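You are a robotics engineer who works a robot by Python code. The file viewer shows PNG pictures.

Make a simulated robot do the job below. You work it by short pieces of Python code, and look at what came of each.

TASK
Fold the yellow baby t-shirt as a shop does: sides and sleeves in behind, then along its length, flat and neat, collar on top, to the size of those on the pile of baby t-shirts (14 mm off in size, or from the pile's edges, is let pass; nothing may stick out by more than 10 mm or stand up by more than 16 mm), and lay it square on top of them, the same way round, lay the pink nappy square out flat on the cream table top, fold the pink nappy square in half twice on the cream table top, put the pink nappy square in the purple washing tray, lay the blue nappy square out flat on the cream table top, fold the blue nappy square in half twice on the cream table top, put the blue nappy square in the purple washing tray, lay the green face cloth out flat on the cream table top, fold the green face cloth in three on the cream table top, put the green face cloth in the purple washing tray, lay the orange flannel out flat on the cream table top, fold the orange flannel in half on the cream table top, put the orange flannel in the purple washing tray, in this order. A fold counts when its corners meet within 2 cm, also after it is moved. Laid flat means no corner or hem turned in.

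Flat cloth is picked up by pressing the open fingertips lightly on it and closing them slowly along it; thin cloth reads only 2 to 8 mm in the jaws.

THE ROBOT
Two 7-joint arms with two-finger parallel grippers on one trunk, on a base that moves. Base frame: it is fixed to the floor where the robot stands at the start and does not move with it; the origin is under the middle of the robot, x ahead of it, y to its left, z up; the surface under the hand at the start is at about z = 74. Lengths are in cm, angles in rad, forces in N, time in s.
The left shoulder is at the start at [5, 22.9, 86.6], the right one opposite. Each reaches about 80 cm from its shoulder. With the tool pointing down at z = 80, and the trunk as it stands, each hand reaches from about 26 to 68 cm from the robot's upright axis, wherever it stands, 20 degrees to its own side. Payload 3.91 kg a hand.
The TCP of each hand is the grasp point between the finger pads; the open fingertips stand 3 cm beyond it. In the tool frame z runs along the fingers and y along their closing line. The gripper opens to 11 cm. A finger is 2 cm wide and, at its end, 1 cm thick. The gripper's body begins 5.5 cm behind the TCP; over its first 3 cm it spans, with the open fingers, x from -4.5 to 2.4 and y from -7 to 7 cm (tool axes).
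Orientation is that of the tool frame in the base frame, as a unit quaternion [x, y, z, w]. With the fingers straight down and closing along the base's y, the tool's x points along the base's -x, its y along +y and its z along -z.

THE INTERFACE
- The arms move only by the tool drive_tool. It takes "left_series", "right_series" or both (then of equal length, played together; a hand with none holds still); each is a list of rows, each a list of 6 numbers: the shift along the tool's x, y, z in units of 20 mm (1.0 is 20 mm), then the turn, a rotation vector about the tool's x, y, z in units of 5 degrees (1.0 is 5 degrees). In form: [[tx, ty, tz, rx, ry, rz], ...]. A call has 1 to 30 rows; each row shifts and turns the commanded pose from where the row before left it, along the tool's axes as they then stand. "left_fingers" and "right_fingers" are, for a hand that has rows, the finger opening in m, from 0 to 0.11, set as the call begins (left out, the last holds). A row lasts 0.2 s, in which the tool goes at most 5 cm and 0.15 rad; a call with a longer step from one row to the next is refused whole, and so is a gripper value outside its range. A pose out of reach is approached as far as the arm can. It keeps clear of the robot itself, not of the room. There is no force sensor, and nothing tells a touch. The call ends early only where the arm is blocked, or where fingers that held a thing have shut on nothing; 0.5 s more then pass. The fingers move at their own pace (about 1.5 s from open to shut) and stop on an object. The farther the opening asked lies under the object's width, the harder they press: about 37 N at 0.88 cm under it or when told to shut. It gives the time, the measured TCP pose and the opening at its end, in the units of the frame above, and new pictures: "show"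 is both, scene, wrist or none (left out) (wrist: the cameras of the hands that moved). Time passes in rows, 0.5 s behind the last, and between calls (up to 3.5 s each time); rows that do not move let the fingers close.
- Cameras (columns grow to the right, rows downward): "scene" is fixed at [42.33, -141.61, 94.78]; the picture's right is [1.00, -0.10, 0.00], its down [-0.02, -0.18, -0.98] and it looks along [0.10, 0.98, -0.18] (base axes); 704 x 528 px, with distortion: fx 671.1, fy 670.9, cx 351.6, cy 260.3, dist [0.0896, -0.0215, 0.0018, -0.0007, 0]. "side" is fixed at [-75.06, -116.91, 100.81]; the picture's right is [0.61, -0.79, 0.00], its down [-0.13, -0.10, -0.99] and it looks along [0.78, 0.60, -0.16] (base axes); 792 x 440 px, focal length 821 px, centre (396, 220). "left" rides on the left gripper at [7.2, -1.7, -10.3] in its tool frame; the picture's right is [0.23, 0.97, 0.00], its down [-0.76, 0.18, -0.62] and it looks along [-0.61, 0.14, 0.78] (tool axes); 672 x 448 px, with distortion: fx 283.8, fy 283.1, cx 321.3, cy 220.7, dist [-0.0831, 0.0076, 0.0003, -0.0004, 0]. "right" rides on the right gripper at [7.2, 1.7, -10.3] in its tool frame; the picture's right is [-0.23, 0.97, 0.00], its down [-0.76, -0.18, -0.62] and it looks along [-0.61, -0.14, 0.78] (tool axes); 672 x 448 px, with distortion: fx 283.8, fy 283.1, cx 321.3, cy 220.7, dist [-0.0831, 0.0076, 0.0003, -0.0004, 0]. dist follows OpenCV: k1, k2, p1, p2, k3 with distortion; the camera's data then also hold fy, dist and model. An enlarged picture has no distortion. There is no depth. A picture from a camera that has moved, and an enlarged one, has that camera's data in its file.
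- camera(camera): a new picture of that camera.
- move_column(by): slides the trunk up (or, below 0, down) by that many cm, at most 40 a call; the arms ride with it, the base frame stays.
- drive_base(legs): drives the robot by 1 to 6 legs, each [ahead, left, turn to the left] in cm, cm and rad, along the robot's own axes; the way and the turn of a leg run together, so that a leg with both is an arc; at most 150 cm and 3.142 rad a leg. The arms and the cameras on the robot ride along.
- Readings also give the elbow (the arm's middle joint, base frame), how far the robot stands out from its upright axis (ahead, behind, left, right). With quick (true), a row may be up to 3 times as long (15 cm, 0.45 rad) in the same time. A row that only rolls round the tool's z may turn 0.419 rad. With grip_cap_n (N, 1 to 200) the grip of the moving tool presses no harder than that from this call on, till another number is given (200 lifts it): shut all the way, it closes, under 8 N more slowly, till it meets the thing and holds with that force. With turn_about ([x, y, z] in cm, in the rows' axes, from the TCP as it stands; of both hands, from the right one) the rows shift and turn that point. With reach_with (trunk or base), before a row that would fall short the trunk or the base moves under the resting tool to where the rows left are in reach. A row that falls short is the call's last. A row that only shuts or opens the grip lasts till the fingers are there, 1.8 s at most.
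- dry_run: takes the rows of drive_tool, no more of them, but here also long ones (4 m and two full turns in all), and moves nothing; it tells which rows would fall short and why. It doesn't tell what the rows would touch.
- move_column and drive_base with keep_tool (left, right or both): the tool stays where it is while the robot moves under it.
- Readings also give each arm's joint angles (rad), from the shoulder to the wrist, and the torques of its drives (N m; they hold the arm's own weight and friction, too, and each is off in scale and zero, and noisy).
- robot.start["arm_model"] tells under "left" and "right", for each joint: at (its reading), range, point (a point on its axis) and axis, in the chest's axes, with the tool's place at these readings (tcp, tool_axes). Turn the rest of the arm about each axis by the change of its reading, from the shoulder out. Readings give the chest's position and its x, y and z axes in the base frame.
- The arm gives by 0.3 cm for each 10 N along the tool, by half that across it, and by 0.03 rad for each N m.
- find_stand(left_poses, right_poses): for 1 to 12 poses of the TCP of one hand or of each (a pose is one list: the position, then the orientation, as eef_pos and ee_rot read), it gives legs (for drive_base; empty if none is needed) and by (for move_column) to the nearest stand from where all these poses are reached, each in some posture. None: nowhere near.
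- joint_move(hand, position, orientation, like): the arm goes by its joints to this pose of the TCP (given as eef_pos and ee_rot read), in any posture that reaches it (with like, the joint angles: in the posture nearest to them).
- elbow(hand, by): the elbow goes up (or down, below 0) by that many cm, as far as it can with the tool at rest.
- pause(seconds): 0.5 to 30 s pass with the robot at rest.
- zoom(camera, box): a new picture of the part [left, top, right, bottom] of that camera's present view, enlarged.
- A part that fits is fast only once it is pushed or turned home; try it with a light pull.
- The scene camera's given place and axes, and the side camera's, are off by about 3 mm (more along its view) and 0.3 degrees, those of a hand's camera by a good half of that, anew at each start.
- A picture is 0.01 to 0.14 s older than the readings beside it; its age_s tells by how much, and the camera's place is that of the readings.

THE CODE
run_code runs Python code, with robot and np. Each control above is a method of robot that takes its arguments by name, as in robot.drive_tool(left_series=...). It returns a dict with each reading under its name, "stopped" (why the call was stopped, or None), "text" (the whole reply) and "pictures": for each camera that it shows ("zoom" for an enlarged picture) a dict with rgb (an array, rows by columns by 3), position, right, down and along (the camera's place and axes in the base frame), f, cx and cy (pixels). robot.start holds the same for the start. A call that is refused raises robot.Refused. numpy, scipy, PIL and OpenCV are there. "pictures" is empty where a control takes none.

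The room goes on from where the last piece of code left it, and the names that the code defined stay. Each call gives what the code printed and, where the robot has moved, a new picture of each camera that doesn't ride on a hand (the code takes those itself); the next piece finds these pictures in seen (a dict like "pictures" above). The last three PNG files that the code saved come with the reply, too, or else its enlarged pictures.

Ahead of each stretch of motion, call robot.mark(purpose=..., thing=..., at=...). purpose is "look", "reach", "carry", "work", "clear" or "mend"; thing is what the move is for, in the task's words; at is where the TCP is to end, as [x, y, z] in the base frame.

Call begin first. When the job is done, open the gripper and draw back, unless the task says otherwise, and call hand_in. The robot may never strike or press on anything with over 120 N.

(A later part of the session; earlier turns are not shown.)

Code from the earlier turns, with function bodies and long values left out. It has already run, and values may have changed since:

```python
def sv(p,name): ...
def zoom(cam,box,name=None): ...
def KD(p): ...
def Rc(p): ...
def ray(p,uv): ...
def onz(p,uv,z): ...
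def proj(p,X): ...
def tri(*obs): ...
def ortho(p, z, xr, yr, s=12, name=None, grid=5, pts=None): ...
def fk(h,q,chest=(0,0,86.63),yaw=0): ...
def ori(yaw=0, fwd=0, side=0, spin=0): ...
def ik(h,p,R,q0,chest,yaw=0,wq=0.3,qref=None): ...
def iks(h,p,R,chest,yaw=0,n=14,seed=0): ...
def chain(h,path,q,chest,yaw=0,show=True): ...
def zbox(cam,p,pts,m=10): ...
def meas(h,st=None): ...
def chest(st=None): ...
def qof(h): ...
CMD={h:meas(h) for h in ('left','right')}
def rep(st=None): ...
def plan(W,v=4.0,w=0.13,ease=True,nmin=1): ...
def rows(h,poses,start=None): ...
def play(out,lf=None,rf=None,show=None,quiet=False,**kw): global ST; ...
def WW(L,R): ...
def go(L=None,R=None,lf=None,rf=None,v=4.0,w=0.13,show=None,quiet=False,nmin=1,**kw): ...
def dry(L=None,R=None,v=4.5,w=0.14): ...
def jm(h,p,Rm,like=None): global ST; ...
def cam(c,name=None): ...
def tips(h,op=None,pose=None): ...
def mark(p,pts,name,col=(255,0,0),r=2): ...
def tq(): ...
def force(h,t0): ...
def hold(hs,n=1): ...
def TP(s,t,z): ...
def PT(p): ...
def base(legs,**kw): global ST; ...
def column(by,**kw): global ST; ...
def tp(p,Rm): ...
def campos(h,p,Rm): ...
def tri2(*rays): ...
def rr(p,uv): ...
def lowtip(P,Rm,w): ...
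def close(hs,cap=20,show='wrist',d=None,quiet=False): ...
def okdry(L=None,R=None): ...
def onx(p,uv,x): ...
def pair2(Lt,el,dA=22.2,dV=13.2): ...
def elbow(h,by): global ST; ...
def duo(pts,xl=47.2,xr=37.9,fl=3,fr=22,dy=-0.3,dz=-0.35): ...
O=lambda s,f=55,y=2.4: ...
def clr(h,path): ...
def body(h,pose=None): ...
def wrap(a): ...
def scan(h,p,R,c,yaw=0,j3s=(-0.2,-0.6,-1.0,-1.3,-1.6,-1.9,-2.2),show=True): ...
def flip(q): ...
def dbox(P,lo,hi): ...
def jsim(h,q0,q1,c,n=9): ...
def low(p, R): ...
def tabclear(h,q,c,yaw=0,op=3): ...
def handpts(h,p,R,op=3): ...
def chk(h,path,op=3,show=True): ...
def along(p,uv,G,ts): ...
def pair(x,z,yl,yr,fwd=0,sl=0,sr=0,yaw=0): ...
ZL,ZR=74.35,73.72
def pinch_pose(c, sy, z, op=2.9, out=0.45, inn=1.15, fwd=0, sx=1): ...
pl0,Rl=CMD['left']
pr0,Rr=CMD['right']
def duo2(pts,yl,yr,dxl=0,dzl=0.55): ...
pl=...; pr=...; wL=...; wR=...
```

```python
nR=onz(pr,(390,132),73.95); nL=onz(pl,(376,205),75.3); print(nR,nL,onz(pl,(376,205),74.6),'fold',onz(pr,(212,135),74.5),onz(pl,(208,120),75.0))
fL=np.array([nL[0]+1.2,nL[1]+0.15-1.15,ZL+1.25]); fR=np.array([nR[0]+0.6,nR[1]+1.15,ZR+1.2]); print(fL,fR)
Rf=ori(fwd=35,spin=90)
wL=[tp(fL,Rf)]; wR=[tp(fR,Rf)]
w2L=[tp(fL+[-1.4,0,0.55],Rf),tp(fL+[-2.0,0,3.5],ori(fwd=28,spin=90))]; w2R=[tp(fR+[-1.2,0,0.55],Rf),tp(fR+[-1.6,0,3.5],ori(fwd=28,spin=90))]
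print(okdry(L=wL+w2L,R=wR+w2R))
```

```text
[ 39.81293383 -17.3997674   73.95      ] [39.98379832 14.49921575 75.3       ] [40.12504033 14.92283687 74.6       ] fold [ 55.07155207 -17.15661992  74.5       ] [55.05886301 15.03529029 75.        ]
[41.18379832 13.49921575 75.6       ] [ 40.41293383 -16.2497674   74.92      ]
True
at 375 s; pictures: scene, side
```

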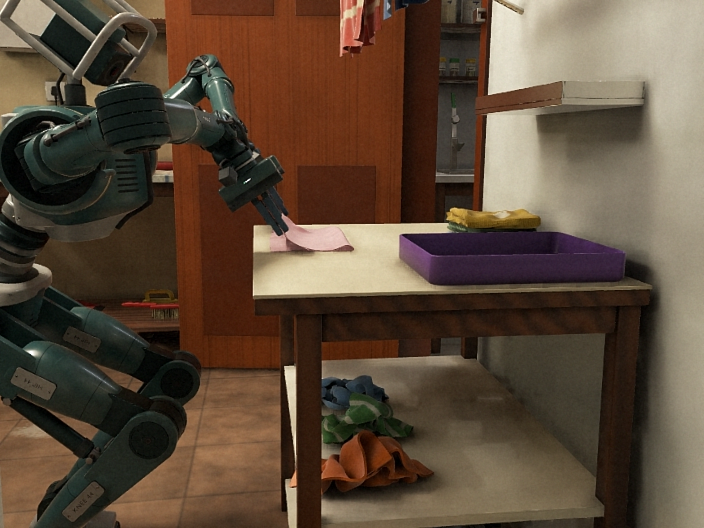

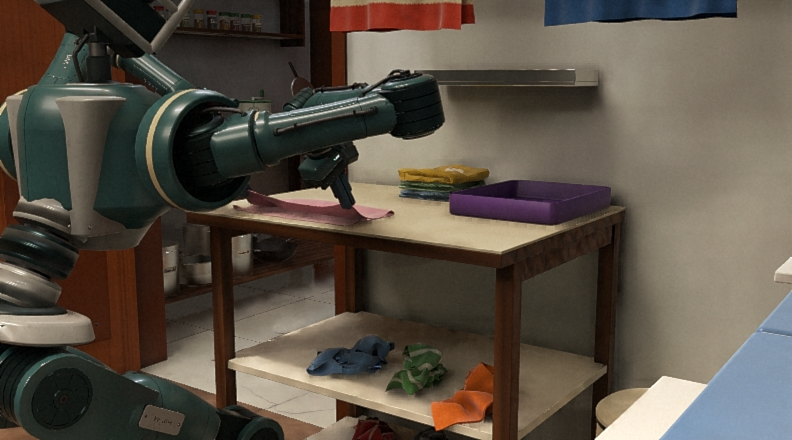

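```python
fL[1]=13.35
wL=[tp(fL,Rf)]
w2L=[tp(fL+[-0.5,0,0.45],Rf),tp(fL+[-1.6,0,0.6],Rf),tp(fL+[-2.0,0,3.5],ori(fwd=28,spin=90))]; w2R=[tp(fR+[-0.4,0,0.45],Rf),tp(fR+[-1.2,0,0.6],Rf),tp(fR+[-1.6,0,3.5],ori(fwd=28,spin=90))]
go(L=wL,R=wR,v=1.0)
robot.mark(purpose='clear',thing='pink nappy square',at=list(w2L[-1][0]))
go(L=w2L,R=w2R,lf=1.8,rf=1.8,v=[0.3,0.7,1.6],w=0.08,grip_cap_n=200)
pl=cam('left','l.png'); pr=cam('right','r.png'); zd=zoom('side',[200,150,430,260],'d.png')
```

```text
left [39.46 13.31 78.04] d [-0.   -0.04 -0.02] 0.2deg open 0.2 q [ 2.37  0.5  -2.26  2.35 -1.88  1.04  0.3 ] elb [ 24.  38. 110.]
right [ 38.76 -16.26  77.36] d [ 0.07 -0.01 -0.02] 0.2deg open 0.17 q [ 1.88  0.97 -1.8   2.45  1.09 -1.41 -0.03] elb [ 22. -46.  96.]
t 376.2 chest [-1.02, 1.62, 90.71] stopped None
left [37.74 13.32 81.76] d [-0.04 -0.03  0.01] 0.1deg open 1.79 q [ 2.47  0.56 -2.18  2.31 -1.55  1.06  0.06] elb [ 22.  40. 111.]
right [ 37.5  -16.33  81.09] d [ 0.1  -0.08  0.02] 0.2deg open 1.76 q [ 1.99  0.97 -1.72  2.4   1.4  -1.46 -0.13] elb [ 22. -46.  98.]
t 378.1 chest [-1.03, 1.6, 90.72] stopped None
at 378 s; pictures: scene, side, l.png, r.png, d.png
```

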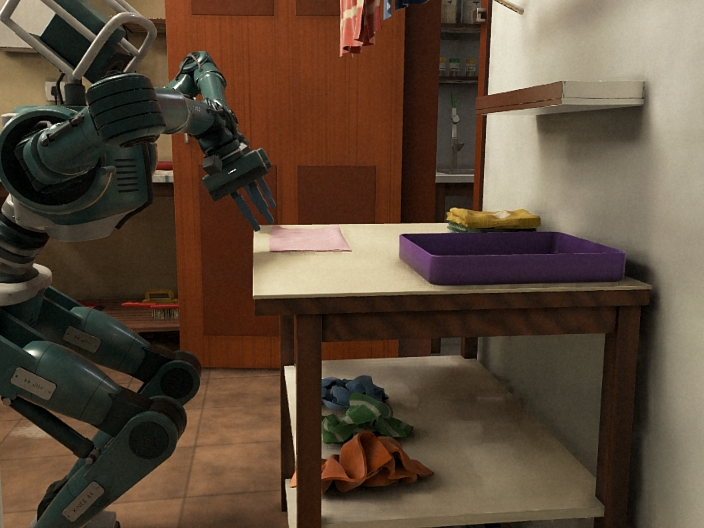

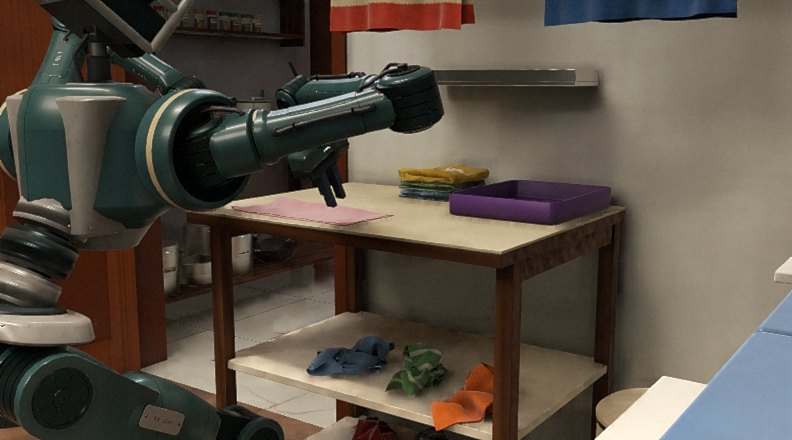

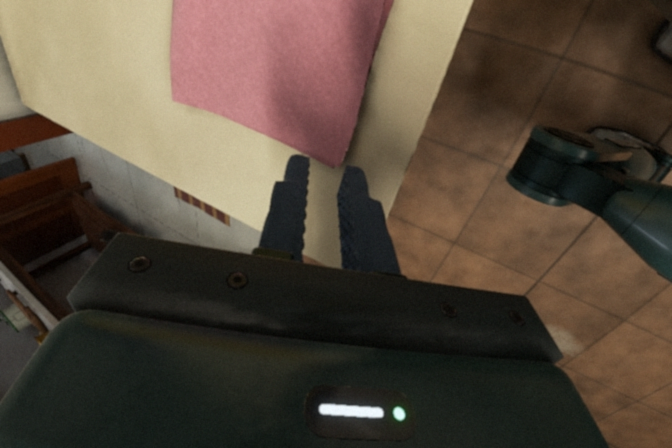

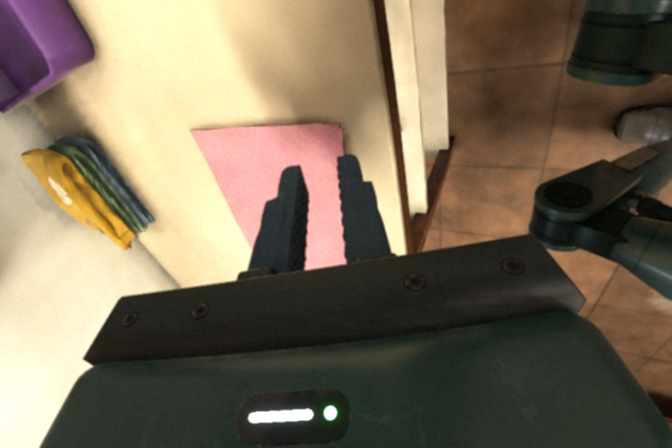

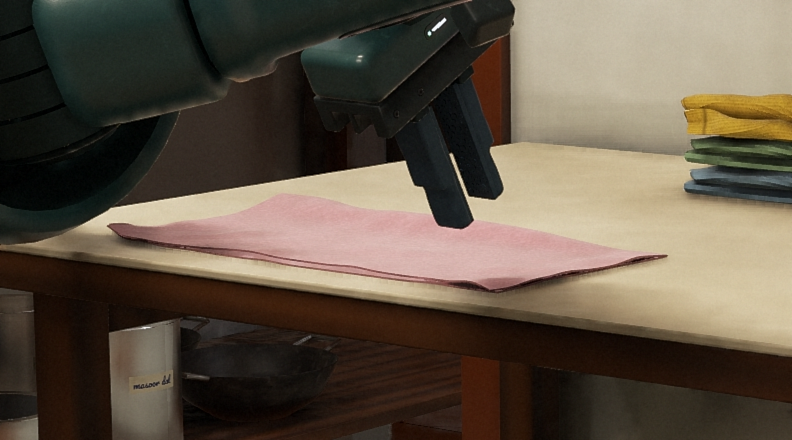

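```python
cNL=onz(pl,(342,165),75.2); cFL=onz(pl,(173,99),75.0); cNR=onz(pr,(340,124),74.2); cFR=onz(pr,(192,130),74.2)
print(cNL,cFL,cNR,cFR)
RL=ori(spin=180,fwd=2,side=-5.5); RR=ori(spin=0,fwd=18,side=-5.5)
pL=np.array([cFL[0]-1.3,cFL[1]+0.5-1.7,0]); pR=np.array([cNL[0]+1.2-0.2,cNL[1]+0.5-1.7-0.4,0])
wL=[tp((46,13.5,81.5),ori(spin=135,fwd=14,side=-3)),tp((pL[0],pL[1],78.0),RL)]
wR=[tp((39.5,-2,81),ori(spin=45,fwd=22,side=-3)),tp((pR[0],pR[1]-0.5,77.6),RR)]
clr('left',wL); clr('right',wR)
if okdry(L=wL,R=wR):
    robot.mark(purpose='reach',thing='pink nappy square',at=list(wL[-1][0]))
    go(L=wL,R=wR,lf=3.4,rf=3.4,v=3.5,w=0.14)
    pl=cam('left','l.png'); pr=cam('right','r.png')
```

```text
[39.39083997 14.28694874 75.2       ] [55.47009636 15.12545697 75.        ] [ 39.55866078 -17.42174491  74.2       ] [ 54.23426111 -17.50146398  74.2       ]
[ 2.14  0.62 -1.88  1.85 -1.33  1.34  0.39] elb [ 26.  41. 104.] wrist [ 40.7  14.6 102.8] cam [48.9 10.4 96.1]
[ 1.92  0.45 -1.84  1.3  -1.2   1.45  0.8 ] elb [ 31.  36. 100.] wrist [53.4 16.  99.9] cam [60.9 16.9 91.3]
[ 2.13  0.37 -1.75  2.03  1.67 -1.44  0.83] elb [ 29. -31. 106.] wrist [ 31.3  -0.9 101.4] cam [28.7 -5.4 91.2]
[ 2.01 -0.13 -1.75  1.53  1.71 -1.48  1.6 ] elb [ 32. -15. 103.] wrist [33.6 14.2 98.4] cam [29.4 14.9 87.8]
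left [54.08 14.19 80.96] d [ 0.01 -0.02 -0.02] 0.3deg open 3.39 q [ 2.1   0.37 -2.16  1.3  -0.94  1.29  0.71] elb [ 30.  34. 105.]
right [39.56 12.4  80.4 ] d [ 0.1  -0.06 -0.04] 0.2deg open 3.36 q [ 1.92 -0.11 -1.67  1.52  1.62 -1.56  1.6 ] elb [ 33. -16. 101.]
t 381.2 chest [-1.02, 1.6, 90.72] stopped None
at 381 s; pictures: scene, side, l.png, r.png
```

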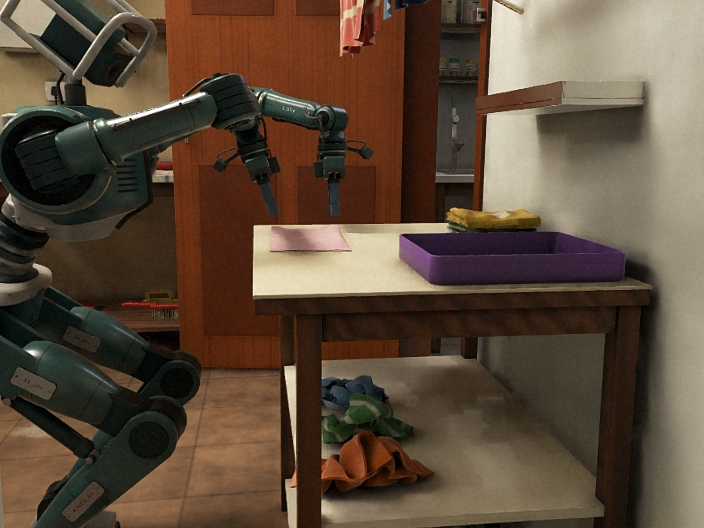

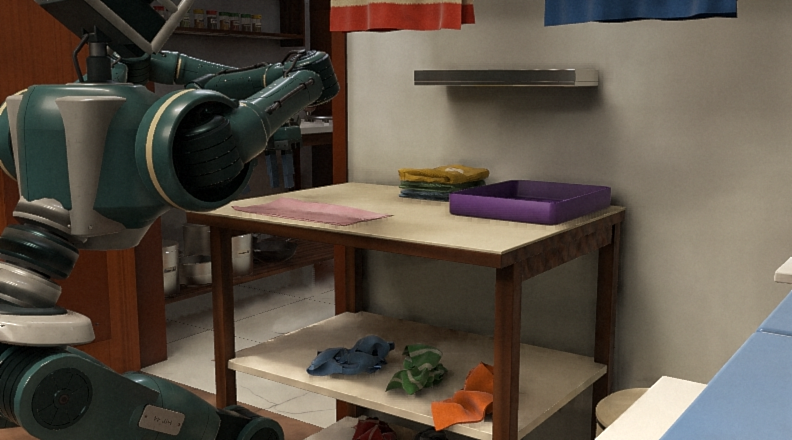

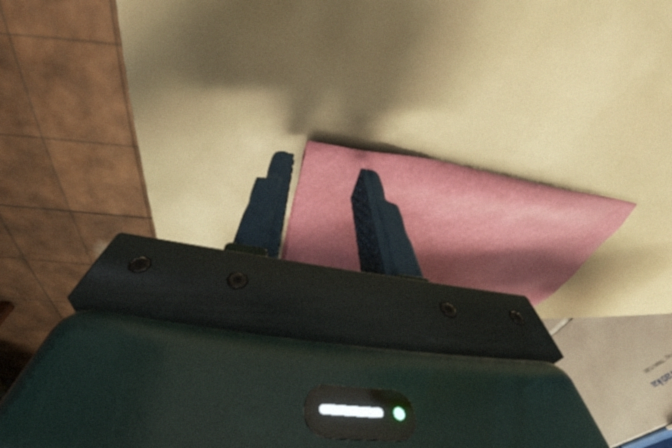

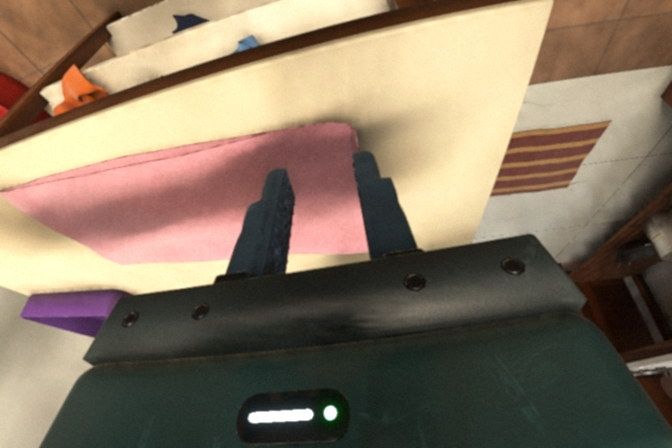

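```python
zr=zoom('right',[280,95,400,175],'b.png'); zl=zoom('left',[270,115,390,195],'a.png')
print('L',onz(pl,(307,141),74.9),onz(pl,(299,180),74.8),'far right',onz(pl,(636,205),74.8))
print('R',onz(pr,(349,124),74.6),onz(pr,(357,135),74.3),onz(pr,(358,160),74.1),onz(pr,(366,250),74.1))
```

```text
L [54.69161452 14.62104328 74.9       ] [51.89972948 14.5872225  74.8       ] far right [ 55.18170129 -16.43618547  74.8       ]
R [39.86346071 13.68904303 74.6       ] [40.98993017 14.0234977  74.3       ] [43.28794659 13.83377705 74.1       ] [56.58844348 13.22071855 74.1       ]
at 381 s; pictures: b.png, a.png
```

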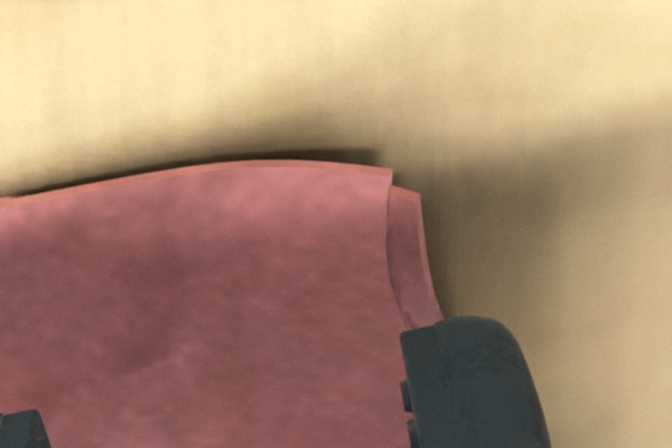

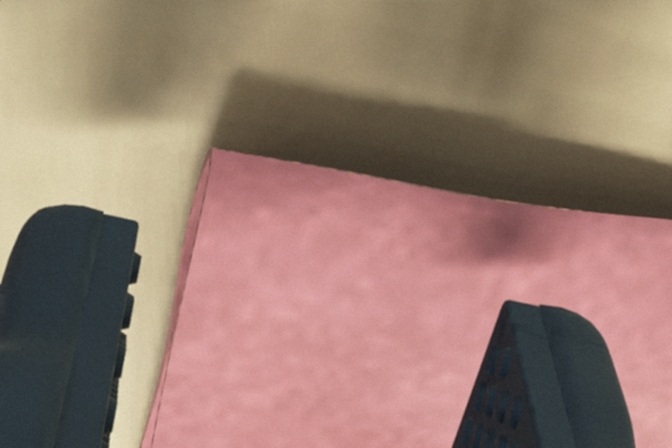

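```python
pL=np.array([53.8,13.55,74.32]); pR=np.array([41.25,12.95,74.02])
wL=[tp(pL+[0,0,1.4],RL),tp(pL,RL)]; wR=[tp(pR+[0,0,1.4],RR),tp(pR,RR)]
if okdry(L=wL,R=wR):
    go(L=wL,R=wR,v=[1.4,0.8])
    close(['left','right'],cap=30,d={'left':(0,-0.6,-0.08),'right':(0,-0.6,-0.08)})
    zl=zoom('left',[230,90,430,230],'a.png'); zr=zoom('right',[230,90,430,230],'b.png'); zs=zoom('scene',[250,195,370,265],'s.png')
```

```text
left [53.67 13.84 77.73] d [-0.03  0.    0.43] 0.4deg open 3.39 q [ 2.05  0.37 -2.18  1.34 -0.98  1.22  0.74] elb [ 31.  34. 104.]
right [40.34 13.18 77.04] d [ 0.02 -0.04  0.18] 0.2deg open 3.36 q [ 1.87 -0.14 -1.73  1.5   1.57 -1.5   1.61] elb [ 33. -15. 100.]
t 382.5 chest [-1.07, 1.59, 90.87] stopped None
left [53.68 13.08 77.88] d [-0.02 -0.16  0.66] 0.4deg open 0.28 q [ 2.05  0.36 -2.18  1.34 -0.97  1.21  0.76] elb [ 31.  34. 104.]
right [40.41 12.55 77.12] d [ 0.09 -0.07  0.34] 0.6deg open 0.25 q [ 1.87 -0.13 -1.73  1.52  1.57 -1.5   1.62] elb [ 33. -15. 100.]
t 384.4 chest [-1.1, 1.57, 90.85] stopped None
at 384 s; pictures: scene, side, a.png, b.png, s.png
```

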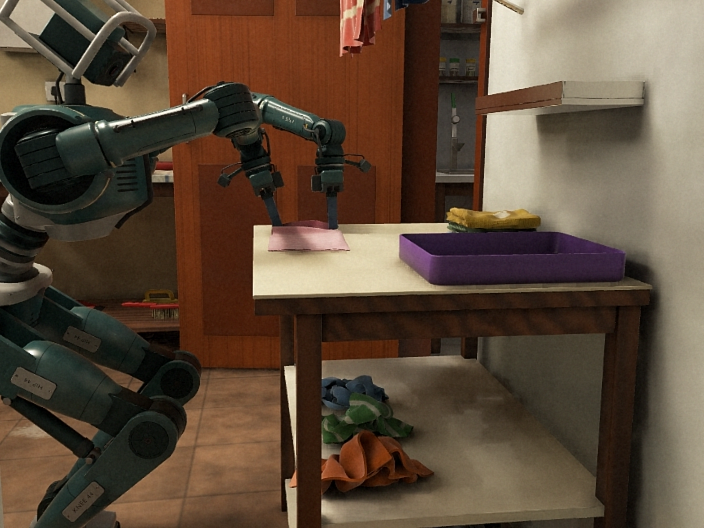

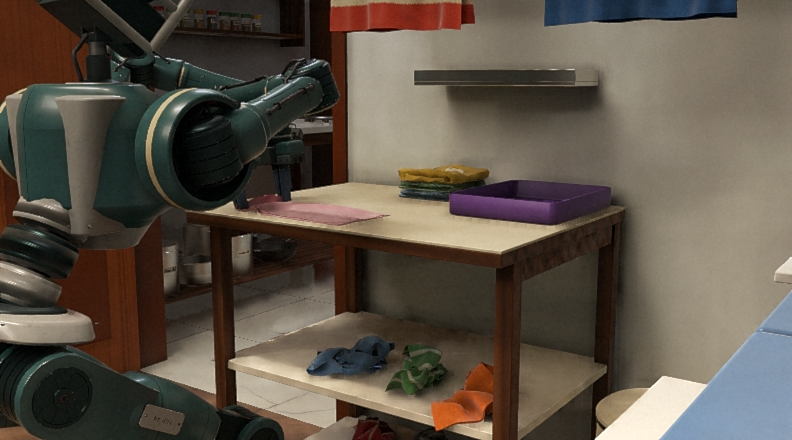

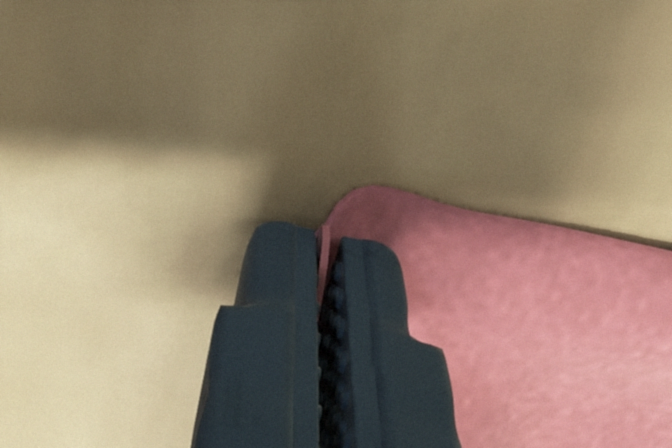

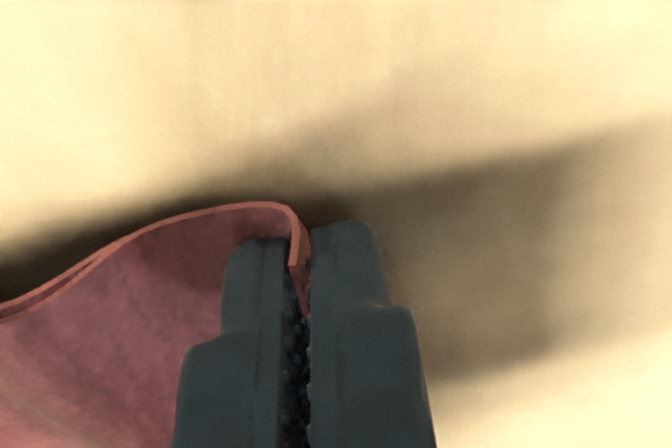

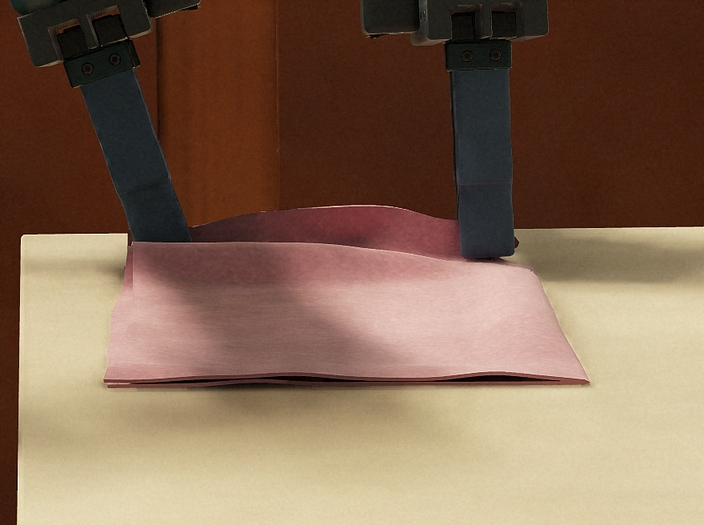

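```python
def duo3(pts,xl,xr,fl=4,fr=18,dyl=0.6,dzl=0.5):
    wL=[];wR=[]
    for i,(y,z,s) in enumerate(pts):
        t=(i+1)/len(pts)
        wL.append(tp((xl[0]+(xl[1]-xl[0])*t,y+dyl,z+dzl),ori(spin=180,fwd=fl,side=s))); wR.append(tp((xr[0]+(xr[1]-xr[0])*t,y,z),ori(spin=0,fwd=fr,side=s)))
    return wL,wR
robot.mark(purpose='work',thing='pink nappy square',at=[40,-17.5,77.5])
wL,wR=duo3([(12.1,76.5,-4),(8.5,80.3,3),(3.0,82.2,12)],(53.8,53.8),(41.25,41.25),fl=6)
if okdry(L=wL,R=wR):
    go(L=wL,R=wR,v=[1.4,2.2,2.2],w=0.1,quiet=True)
    base([[0,-13,0]])
    wL,wR=duo3([(-12.5,80.2,22),(-14.6,77.4,30)],(53.8,53.7),(41.2,41.1),fl=6)
    if okdry(L=wL,R=wR):
        go(L=wL,R=wR,v=1.6,w=0.1)
    pl=cam('left','l.png'); pr=cam('right','r.png'); zs=zoom('scene',[250,195,370,265],'s.png')
```

```text
[-0.83, -11.56, 0.007] [63.0, 30.0, 30.0, 38.0]
left [ 53.46 -10.14  85.67] d [0. 0. 0.] 0.0deg open 0.25 q [ 2.14 -0.08 -2.15  1.   -0.98  1.53  0.85] elb [ 30.   7. 106.]
right [ 40.41 -10.74  85.  ] d [0. 0. 0.] 0.0deg open 0.25 q [ 1.92  0.39 -1.54  1.92  1.62 -1.4   1.59] elb [ 32. -44. 101.]
t 388.7 chest [-1.0, -11.5, 90.79] stopped None
left [ 53.36 -15.49  80.41] d [-0.03  0.   -0.07] 0.3deg open 0.25 q [ 1.76 -0.41 -1.78  0.52 -1.66  1.92  0.79] elb [31. -3. 96.]
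right [ 40.17 -16.09  79.91] d [-0.   -0.06  0.04] 0.2deg open 0.25 q [ 1.7   0.76 -1.54  2.17  1.45 -1.07  1.56] elb [ 28. -54.  94.]
t 390.4 chest [-1.01, -11.53, 90.81] stopped None
at 390 s; pictures: scene, side, l.png, r.png, s.png
```

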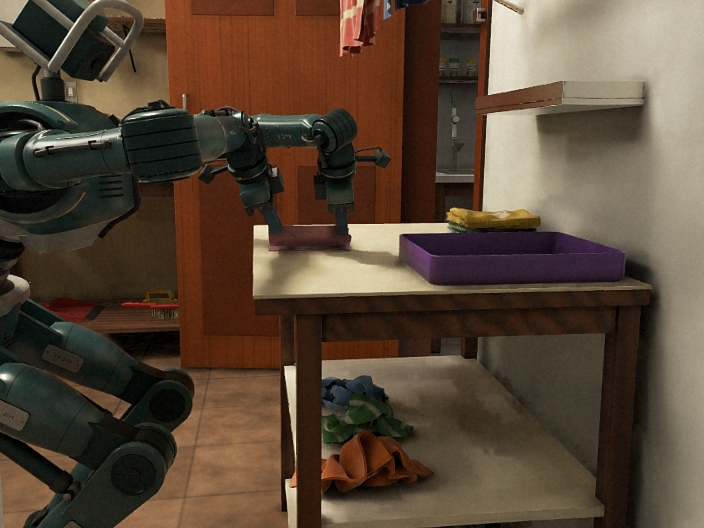

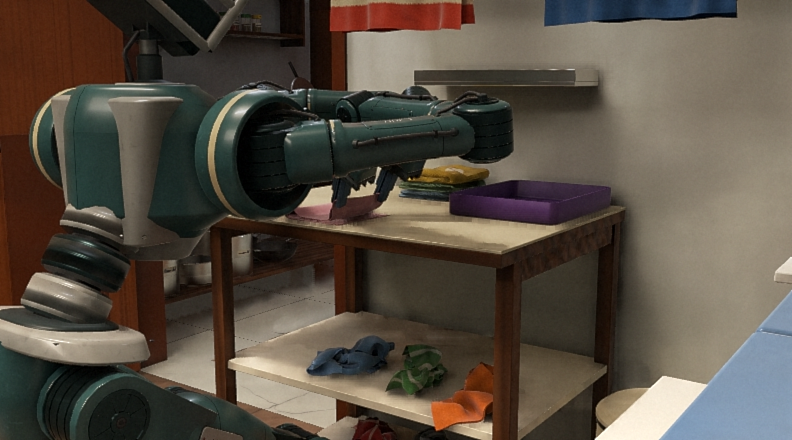

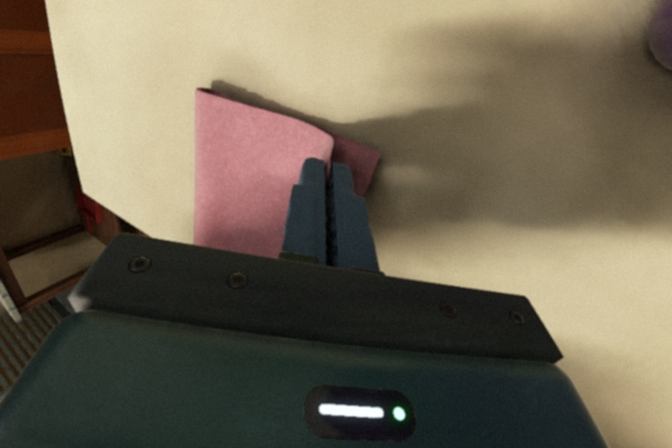

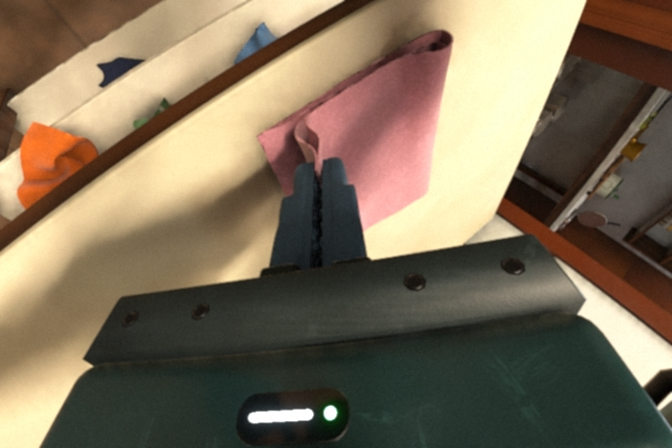

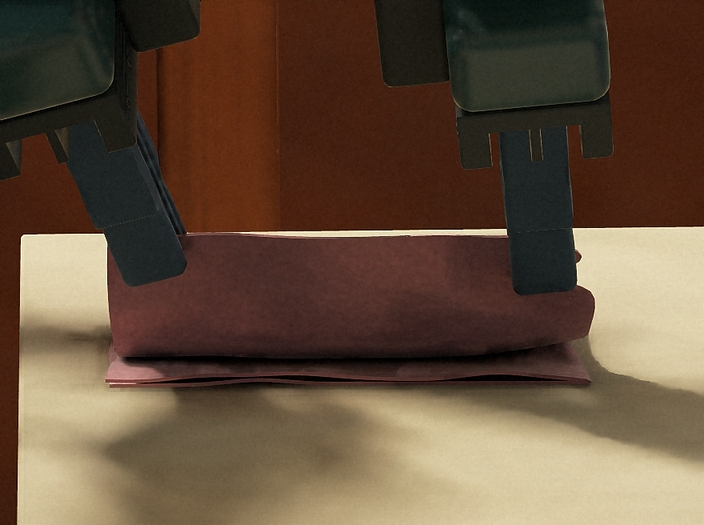

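```python
nR=onz(pr,(258,135),74.3); nL=onz(pl,(380,153),74.9); print(nR,nL)
fL=np.array([53.75,nL[1]+1.8,74.6+0.35+0.95]); fR=np.array([41.15,nR[1]+1.8,73.8+0.35+0.3+0.9]); print(fL,fR)
RfL=ori(spin=180,fwd=15,side=30); RfR=ori(spin=0,fwd=20,side=32)
wL=[tp(fL,RfL)]; wR=[tp(fR,RfR)]
w2L=[tp(fL+[0,-0.5,0.45],RfL),tp(fL+[0,-1.9,0.6],ori(spin=180,fwd=18,side=26)),tp(fL+[-0.5,-2.0,3.8],ori(spin=180,fwd=18,side=18))]
w2R=[tp(fR+[0,-0.5,0.45],RfR),tp(fR+[0,-1.9,0.6],RfR),tp(fR+[-0.5,-2.2,3.8],ori(spin=0,fwd=20,side=22))]
if okdry(L=wL+w2L,R=wR+w2R):
    go(L=wL,R=wR,v=1.0,w=0.06)
    robot.mark(purpose='clear',thing='pink nappy square',at=list(w2L[-1][0]))
    go(L=w2L,R=w2R,lf=1.9,rf=1.9,v=[0.3,0.7,1.6],w=0.08,grip_cap_n=200)
    pl=cam('left','l.png'); pr=cam('right','r.png'); zs=zoom('scene',[250,195,370,265],'s.png')
```

```text
[ 39.1941299  -16.29937016  74.3       ] [ 55.07469185 -15.97600675  74.9       ]
[ 53.75       -14.17600675  75.9       ] [ 41.15       -14.49937016  75.35      ]
left [ 52.99 -15.64  78.47] d [ 0.02 -0.02  0.06] 0.3deg open 0.25 q [ 1.78 -0.28 -1.8   0.85 -1.71  1.81  0.99] elb [33.  1. 96.]
right [ 40.04 -16.04  77.81] d [-0.08 -0.05  0.07] 0.2deg open 0.25 q [ 1.64  0.78 -1.57  2.21  1.32 -1.01  1.62] elb [ 27. -55.  92.]
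t 392.2 chest [-1.01, -11.54, 90.8] stopped None
left [ 52.3  -17.12  82.41] d [-0.02 -0.06 -0.  ] 0.2deg open 1.85 q [ 1.84 -0.17 -1.68  1.02 -1.67  1.73  1.09] elb [33.  4. 99.]
right [ 39.51 -17.73  81.76] d [-0.11  0.03 -0.  ] 0.1deg open 1.96 q [ 1.8   0.74 -1.54  2.19  1.49 -1.22  1.57] elb [ 28. -54.  96.]
t 394.3 chest [-1.0, -11.55, 90.84] stopped None
at 394 s; pictures: scene, side, l.png, r.png, s.png
```

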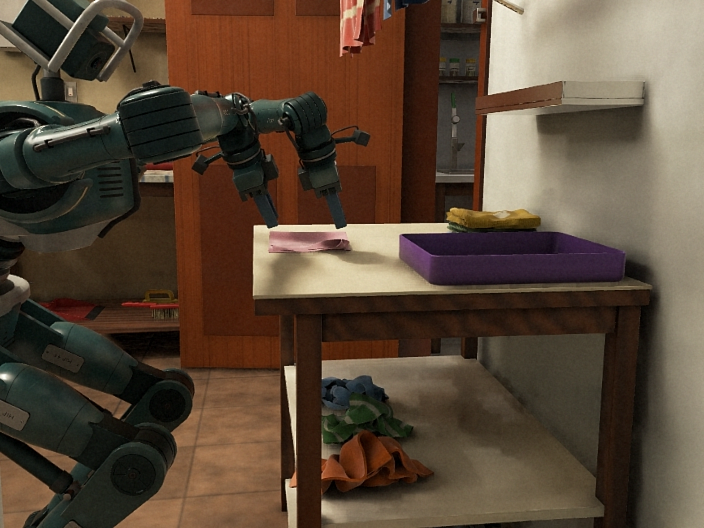

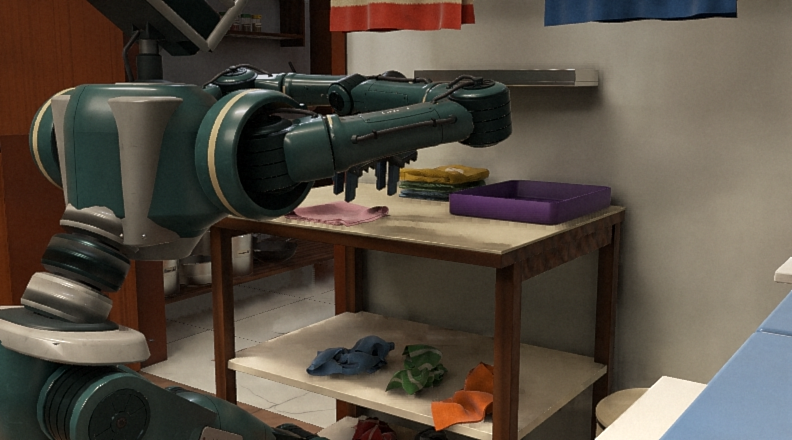

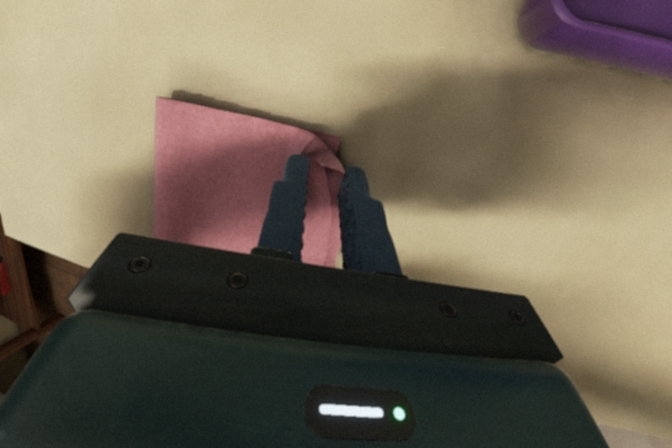

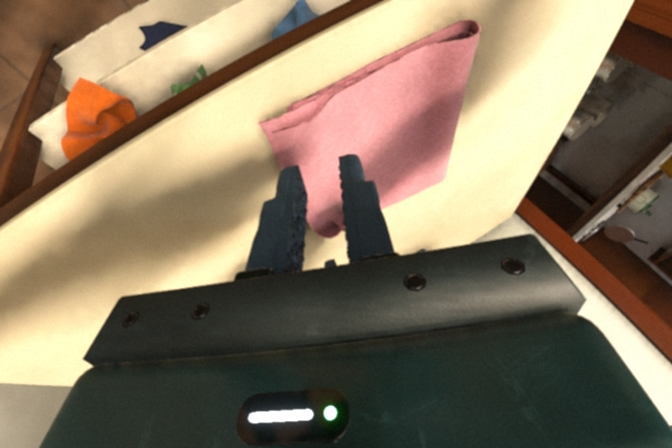

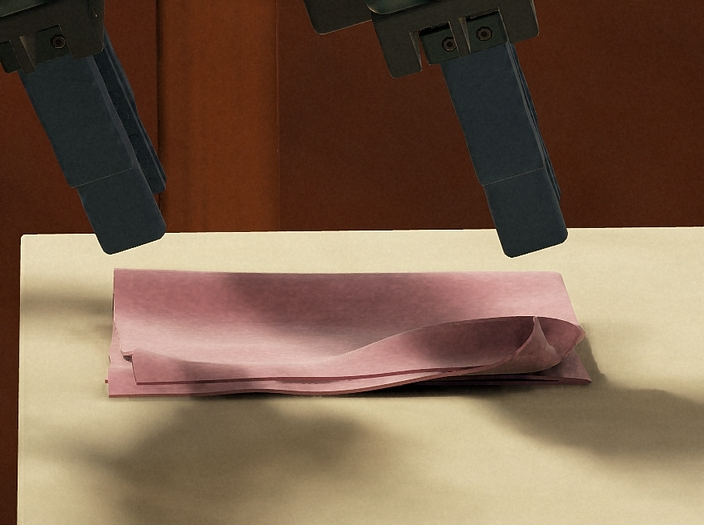

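```python
zl=zoom('left',[250,95,400,195],'a.png'); zr=zoom('right',[240,80,360,160],'b.png'); zd=zoom('side',[290,190,400,240],'d.png')
```

```text
at 394 s; pictures: a.png, b.png, d.png
```

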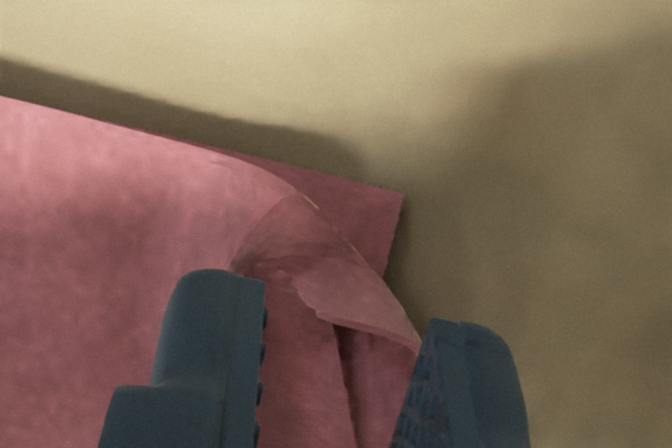

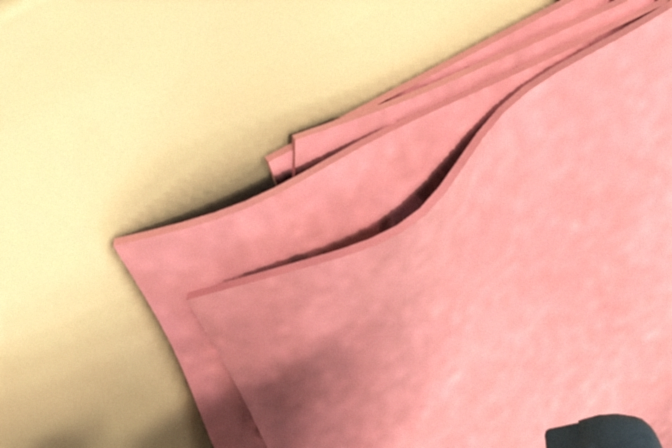

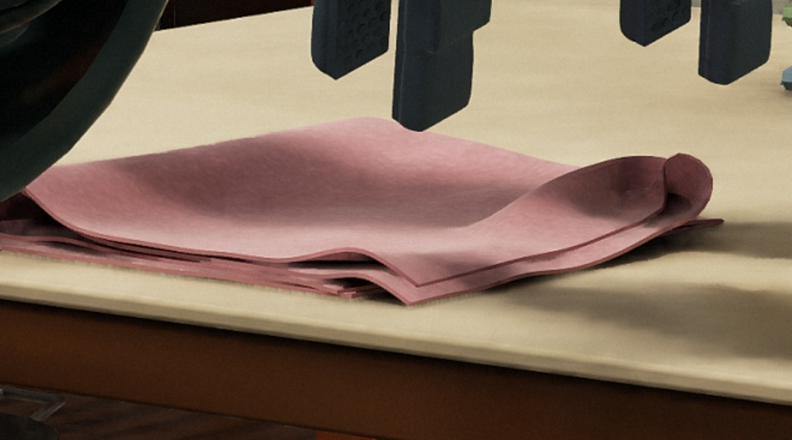

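```python
P=[onz(zr,uv,z) for uv,z in [((266,157),73.95),((292,133),74.25),((114,241),74.05),((187,295),74.5)]]
print(np.round(P,2)); print(np.round([[np.linalg.norm(a-b) for a in P] for b in P],2))
print(onz(zl,(403,194),74.9),onz(zl,(318,313),76.8),onz(pl,(157,97),76.2),onz(pr,(476,22),75.2))
```

```text
[[ 39.54 -16.34  73.95]
 [ 39.22 -16.03  74.25]
 [ 39.54 -18.3   74.05]
 [ 40.27 -17.85  74.5 ]]
[[0.   0.54 1.96 1.77]
 [0.54 0.   2.3  2.12]
 [1.96 2.3  0.   0.97]
 [1.77 2.12 0.97 0.  ]]
[ 55.12386086 -16.00604358  74.9       ] [ 53.32931469 -15.50487919  76.8       ] [55.15058877 -2.26217965 76.2       ] [39.00651529 -3.11945209 75.2       ]
at 394 s; pictures: none, as the robot has not moved
```

```python
RR=ori(spin=0,fwd=18,side=14)
wR=[tp((41.3,-17.5,76.0),RR),tp((41.3,-17.45,74.36),RR)]
if okdry(R=wR):
    robot.mark(purpose='mend',thing='pink nappy square',at=list(wR[-1][0]))
    go(R=wR,rf=2.7,v=[1.4,0.8])
    zr=zoom('right',[230,90,430,230],'a.png')
    close(['right'],cap=30,d={'right':(0,0.65,-0.2)})
    zr=zoom('right',[230,90,430,230],'b.png'); zd=zoom('side',[290,190,400,240],'d.png')
```

```text
left [ 52.3  -17.11  82.42] d [-0.02 -0.05  0.01] 0.2deg open 1.85 q [ 1.84 -0.17 -1.68  1.02 -1.68  1.73  1.09] elb [33.  4. 99.]
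right [ 40.24 -18.18  77.23] d [-0.13 -0.04  0.1 ] 0.3deg open 2.66 q [ 1.75  0.67 -1.62  2.14  1.41 -1.28  1.55] elb [ 29. -52.  95.]
t 395.7 chest [-1.02, -11.54, 90.84] stopped None
left [ 52.31 -17.1   82.41] d [-0.01 -0.04 -0.  ] 0.2deg open 1.85 q [ 1.84 -0.17 -1.68  1.02 -1.68  1.73  1.09] elb [33.  4. 99.]
right [ 40.27 -17.49  76.94] d [-0.1   0.    0.01] 0.2deg open 0.0 q [ 1.74  0.65 -1.63  2.13  1.41 -1.28  1.57] elb [ 30. -52.  95.]
t 397.0 chest [-1.01, -11.54, 90.84] stopped None
at 397 s; pictures: scene, side, a.png, b.png, d.png
```

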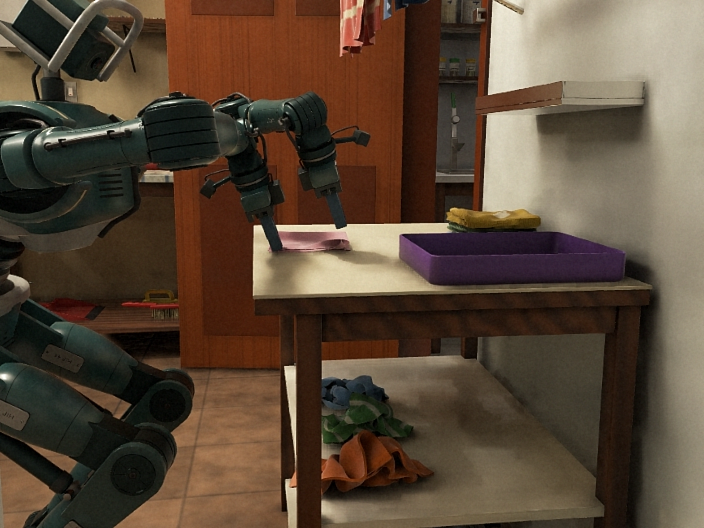

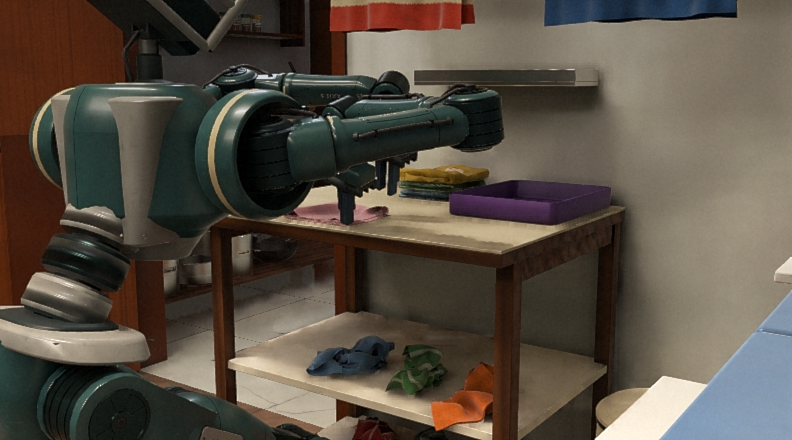

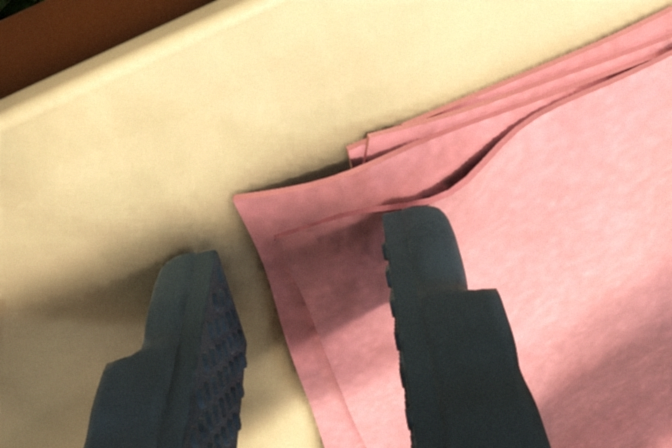

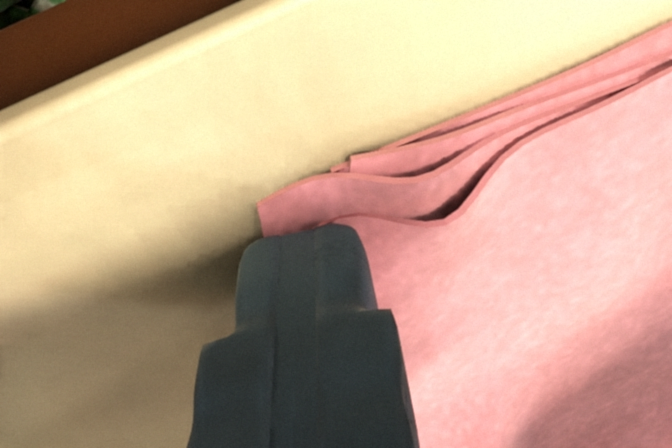

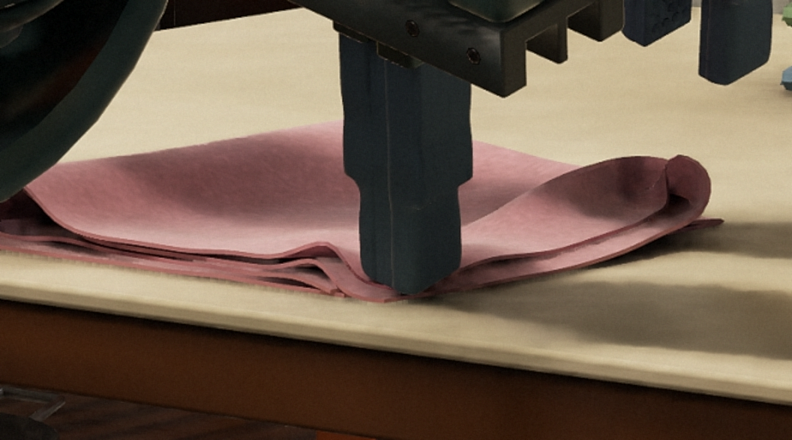

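```python
p,R=CMD['right']
RLs=ori(spin=180,fwd=12,side=5)
wR=[(p+[0,0.5,0.03],R),(p+[0,1.0,0.18],R),(p+[0,1.0,0.2],R),(p+[0,1.0,0.2],R)]
wL=[tp((51.5,-13.5,79.5),RLs),tp((49.5,-12.0,76.6),RLs),tp((50.5,-12.8,75.75),RLs),tp((55.2,-16.6,75.65),RLs)]
w2R=[(p+[0,0.6,3.5],R)]; w2L=[tp((55.0,-16.6,79.0),ori(spin=180,fwd=14,side=10))]
if okdry(L=wL+w2L,R=wR+w2R):
    go(L=wL,R=wR,lf=0,v=[2.0,1.6,0.9,1.3],w=0.1,grip_cap_n=200)
    zr=zoom('right',[230,90,430,230],'a.png')
    go(L=w2L,R=w2R,v=1.5)
    pl=cam('left'); pr=cam('right'); zr=zoom('right',[230,70,430,210],'b.png'); zd=zoom('side',[290,190,400,240],'d.png')
```

```text
left [ 54.58 -16.84  78.55] d [ 0.    0.02 -0.02] 0.2deg open 0.0 q [ 1.73 -0.09 -1.61  0.97 -1.63  1.58  1.05] elb [34.  7. 96.]
right [ 40.28 -16.47  77.15] d [-0.09  0.02  0.02] 0.2deg open 0.0 q [ 1.74  0.61 -1.62  2.11  1.41 -1.29  1.58] elb [ 30. -50.  95.]
t 400.1 chest [-1.01, -11.53, 90.83] stopped None
left [ 54.29 -17.09  81.92] d [0.02 0.02 0.05] 0.2deg open 0.0 q [ 1.8  -0.14 -1.62  0.92 -1.63  1.66  1.02] elb [34.  5. 98.]
right [ 40.23 -16.85  80.46] d [-0.14  0.04  0.03] 0.2deg open 0.0 q [ 1.82  0.62 -1.58  2.1   1.51 -1.33  1.55] elb [ 30. -51.  97.]
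t 401.2 chest [-1.0, -11.53, 90.69] stopped None
at 401 s; pictures: scene, side, a.png, b.png, d.png
```

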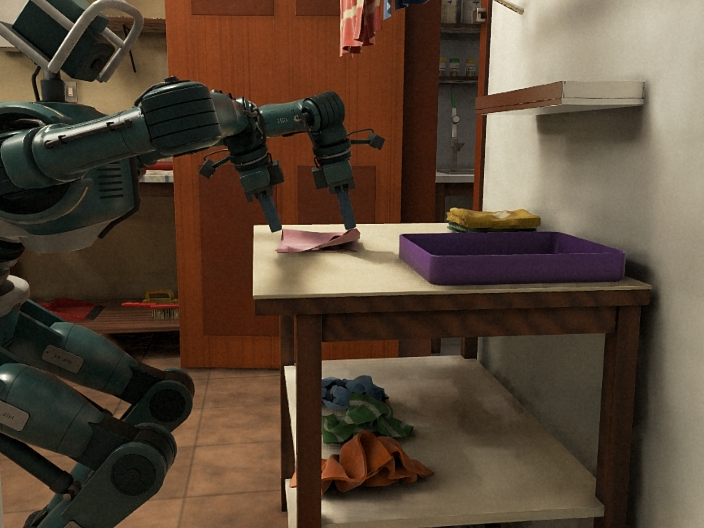

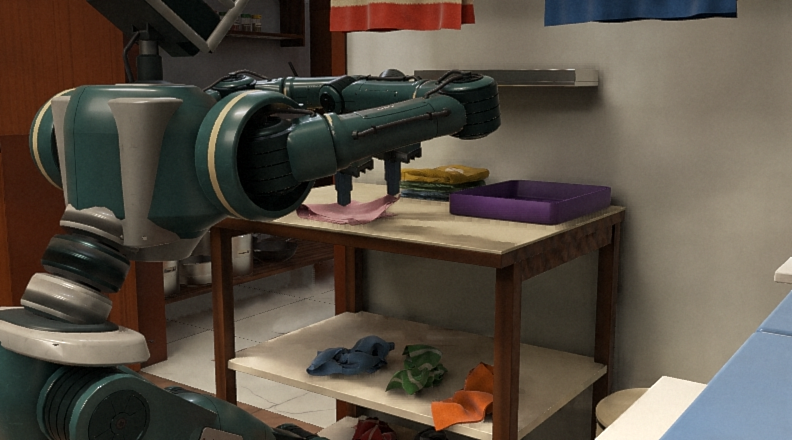

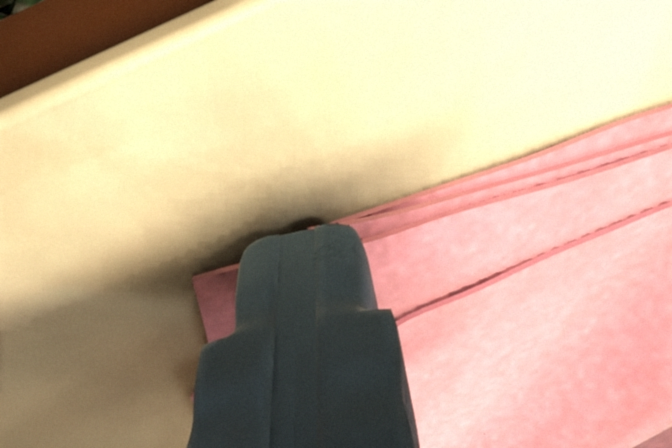

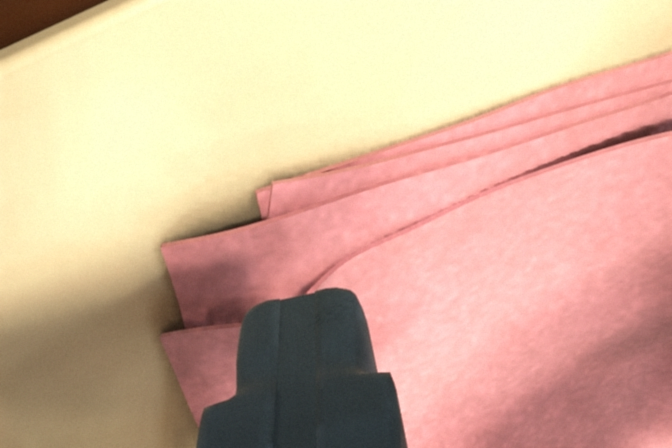

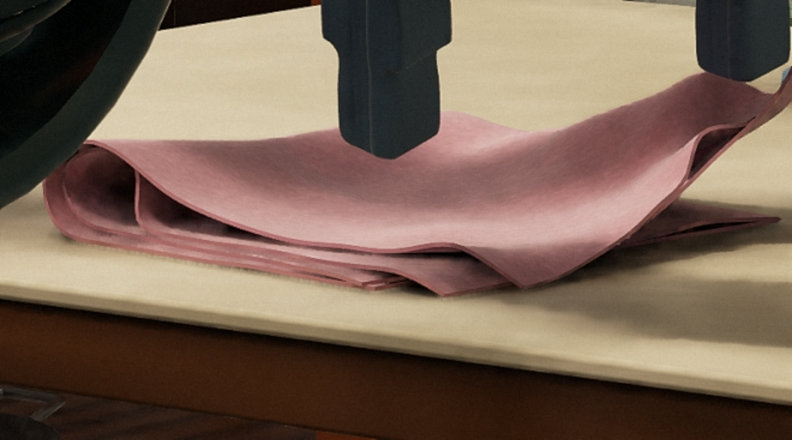

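```python
import inspect
rep()
pl=cam('left','l.png'); pr=cam('right','r.png')
ps=cam('scene')
z=zoom('scene',zbox('scene',ps,[(36,-20,72),(62,2,86),(36,2,72),(62,-20,86)],10),'s.png')
print(tips('left').round(1)); print(tips('right').round(1))
```

```text
left [ 54.29 -17.09  81.92] d [0.02 0.02 0.05] 0.2deg open 0.0 q [ 1.8  -0.14 -1.62  0.92 -1.63  1.66  1.02] elb [34.  5. 98.]
right [ 40.23 -16.85  80.46] d [-0.14  0.04  0.03] 0.2deg open 0.0 q [ 1.82  0.62 -1.58  2.1   1.51 -1.33  1.55] elb [ 30. -51.  97.]
t 401.2 chest [-1.0, -11.53, 90.69] stopped None
[[ 54.  -16.6  78.8]
 [ 54.  -15.8  78.9]
 [ 56.  -16.6  79.3]
 [ 56.  -15.8  79.4]
 [ 54.  -16.6  78.8]
 [ 54.  -17.3  78.7]
 [ 56.  -16.6  79.3]
 [ 56.  -17.4  79.2]]
[[ 42.1 -16.2  78. ]
 [ 42.1 -17.   77.8]
 [ 40.2 -16.1  77.4]
 [ 40.2 -16.9  77.2]
 [ 42.1 -16.2  78. ]
 [ 42.1 -15.5  78.2]
 [ 40.2 -16.1  77.4]
 [ 40.2 -15.3  77.6]]
at 401 s; pictures: l.png, r.png, s.png
```

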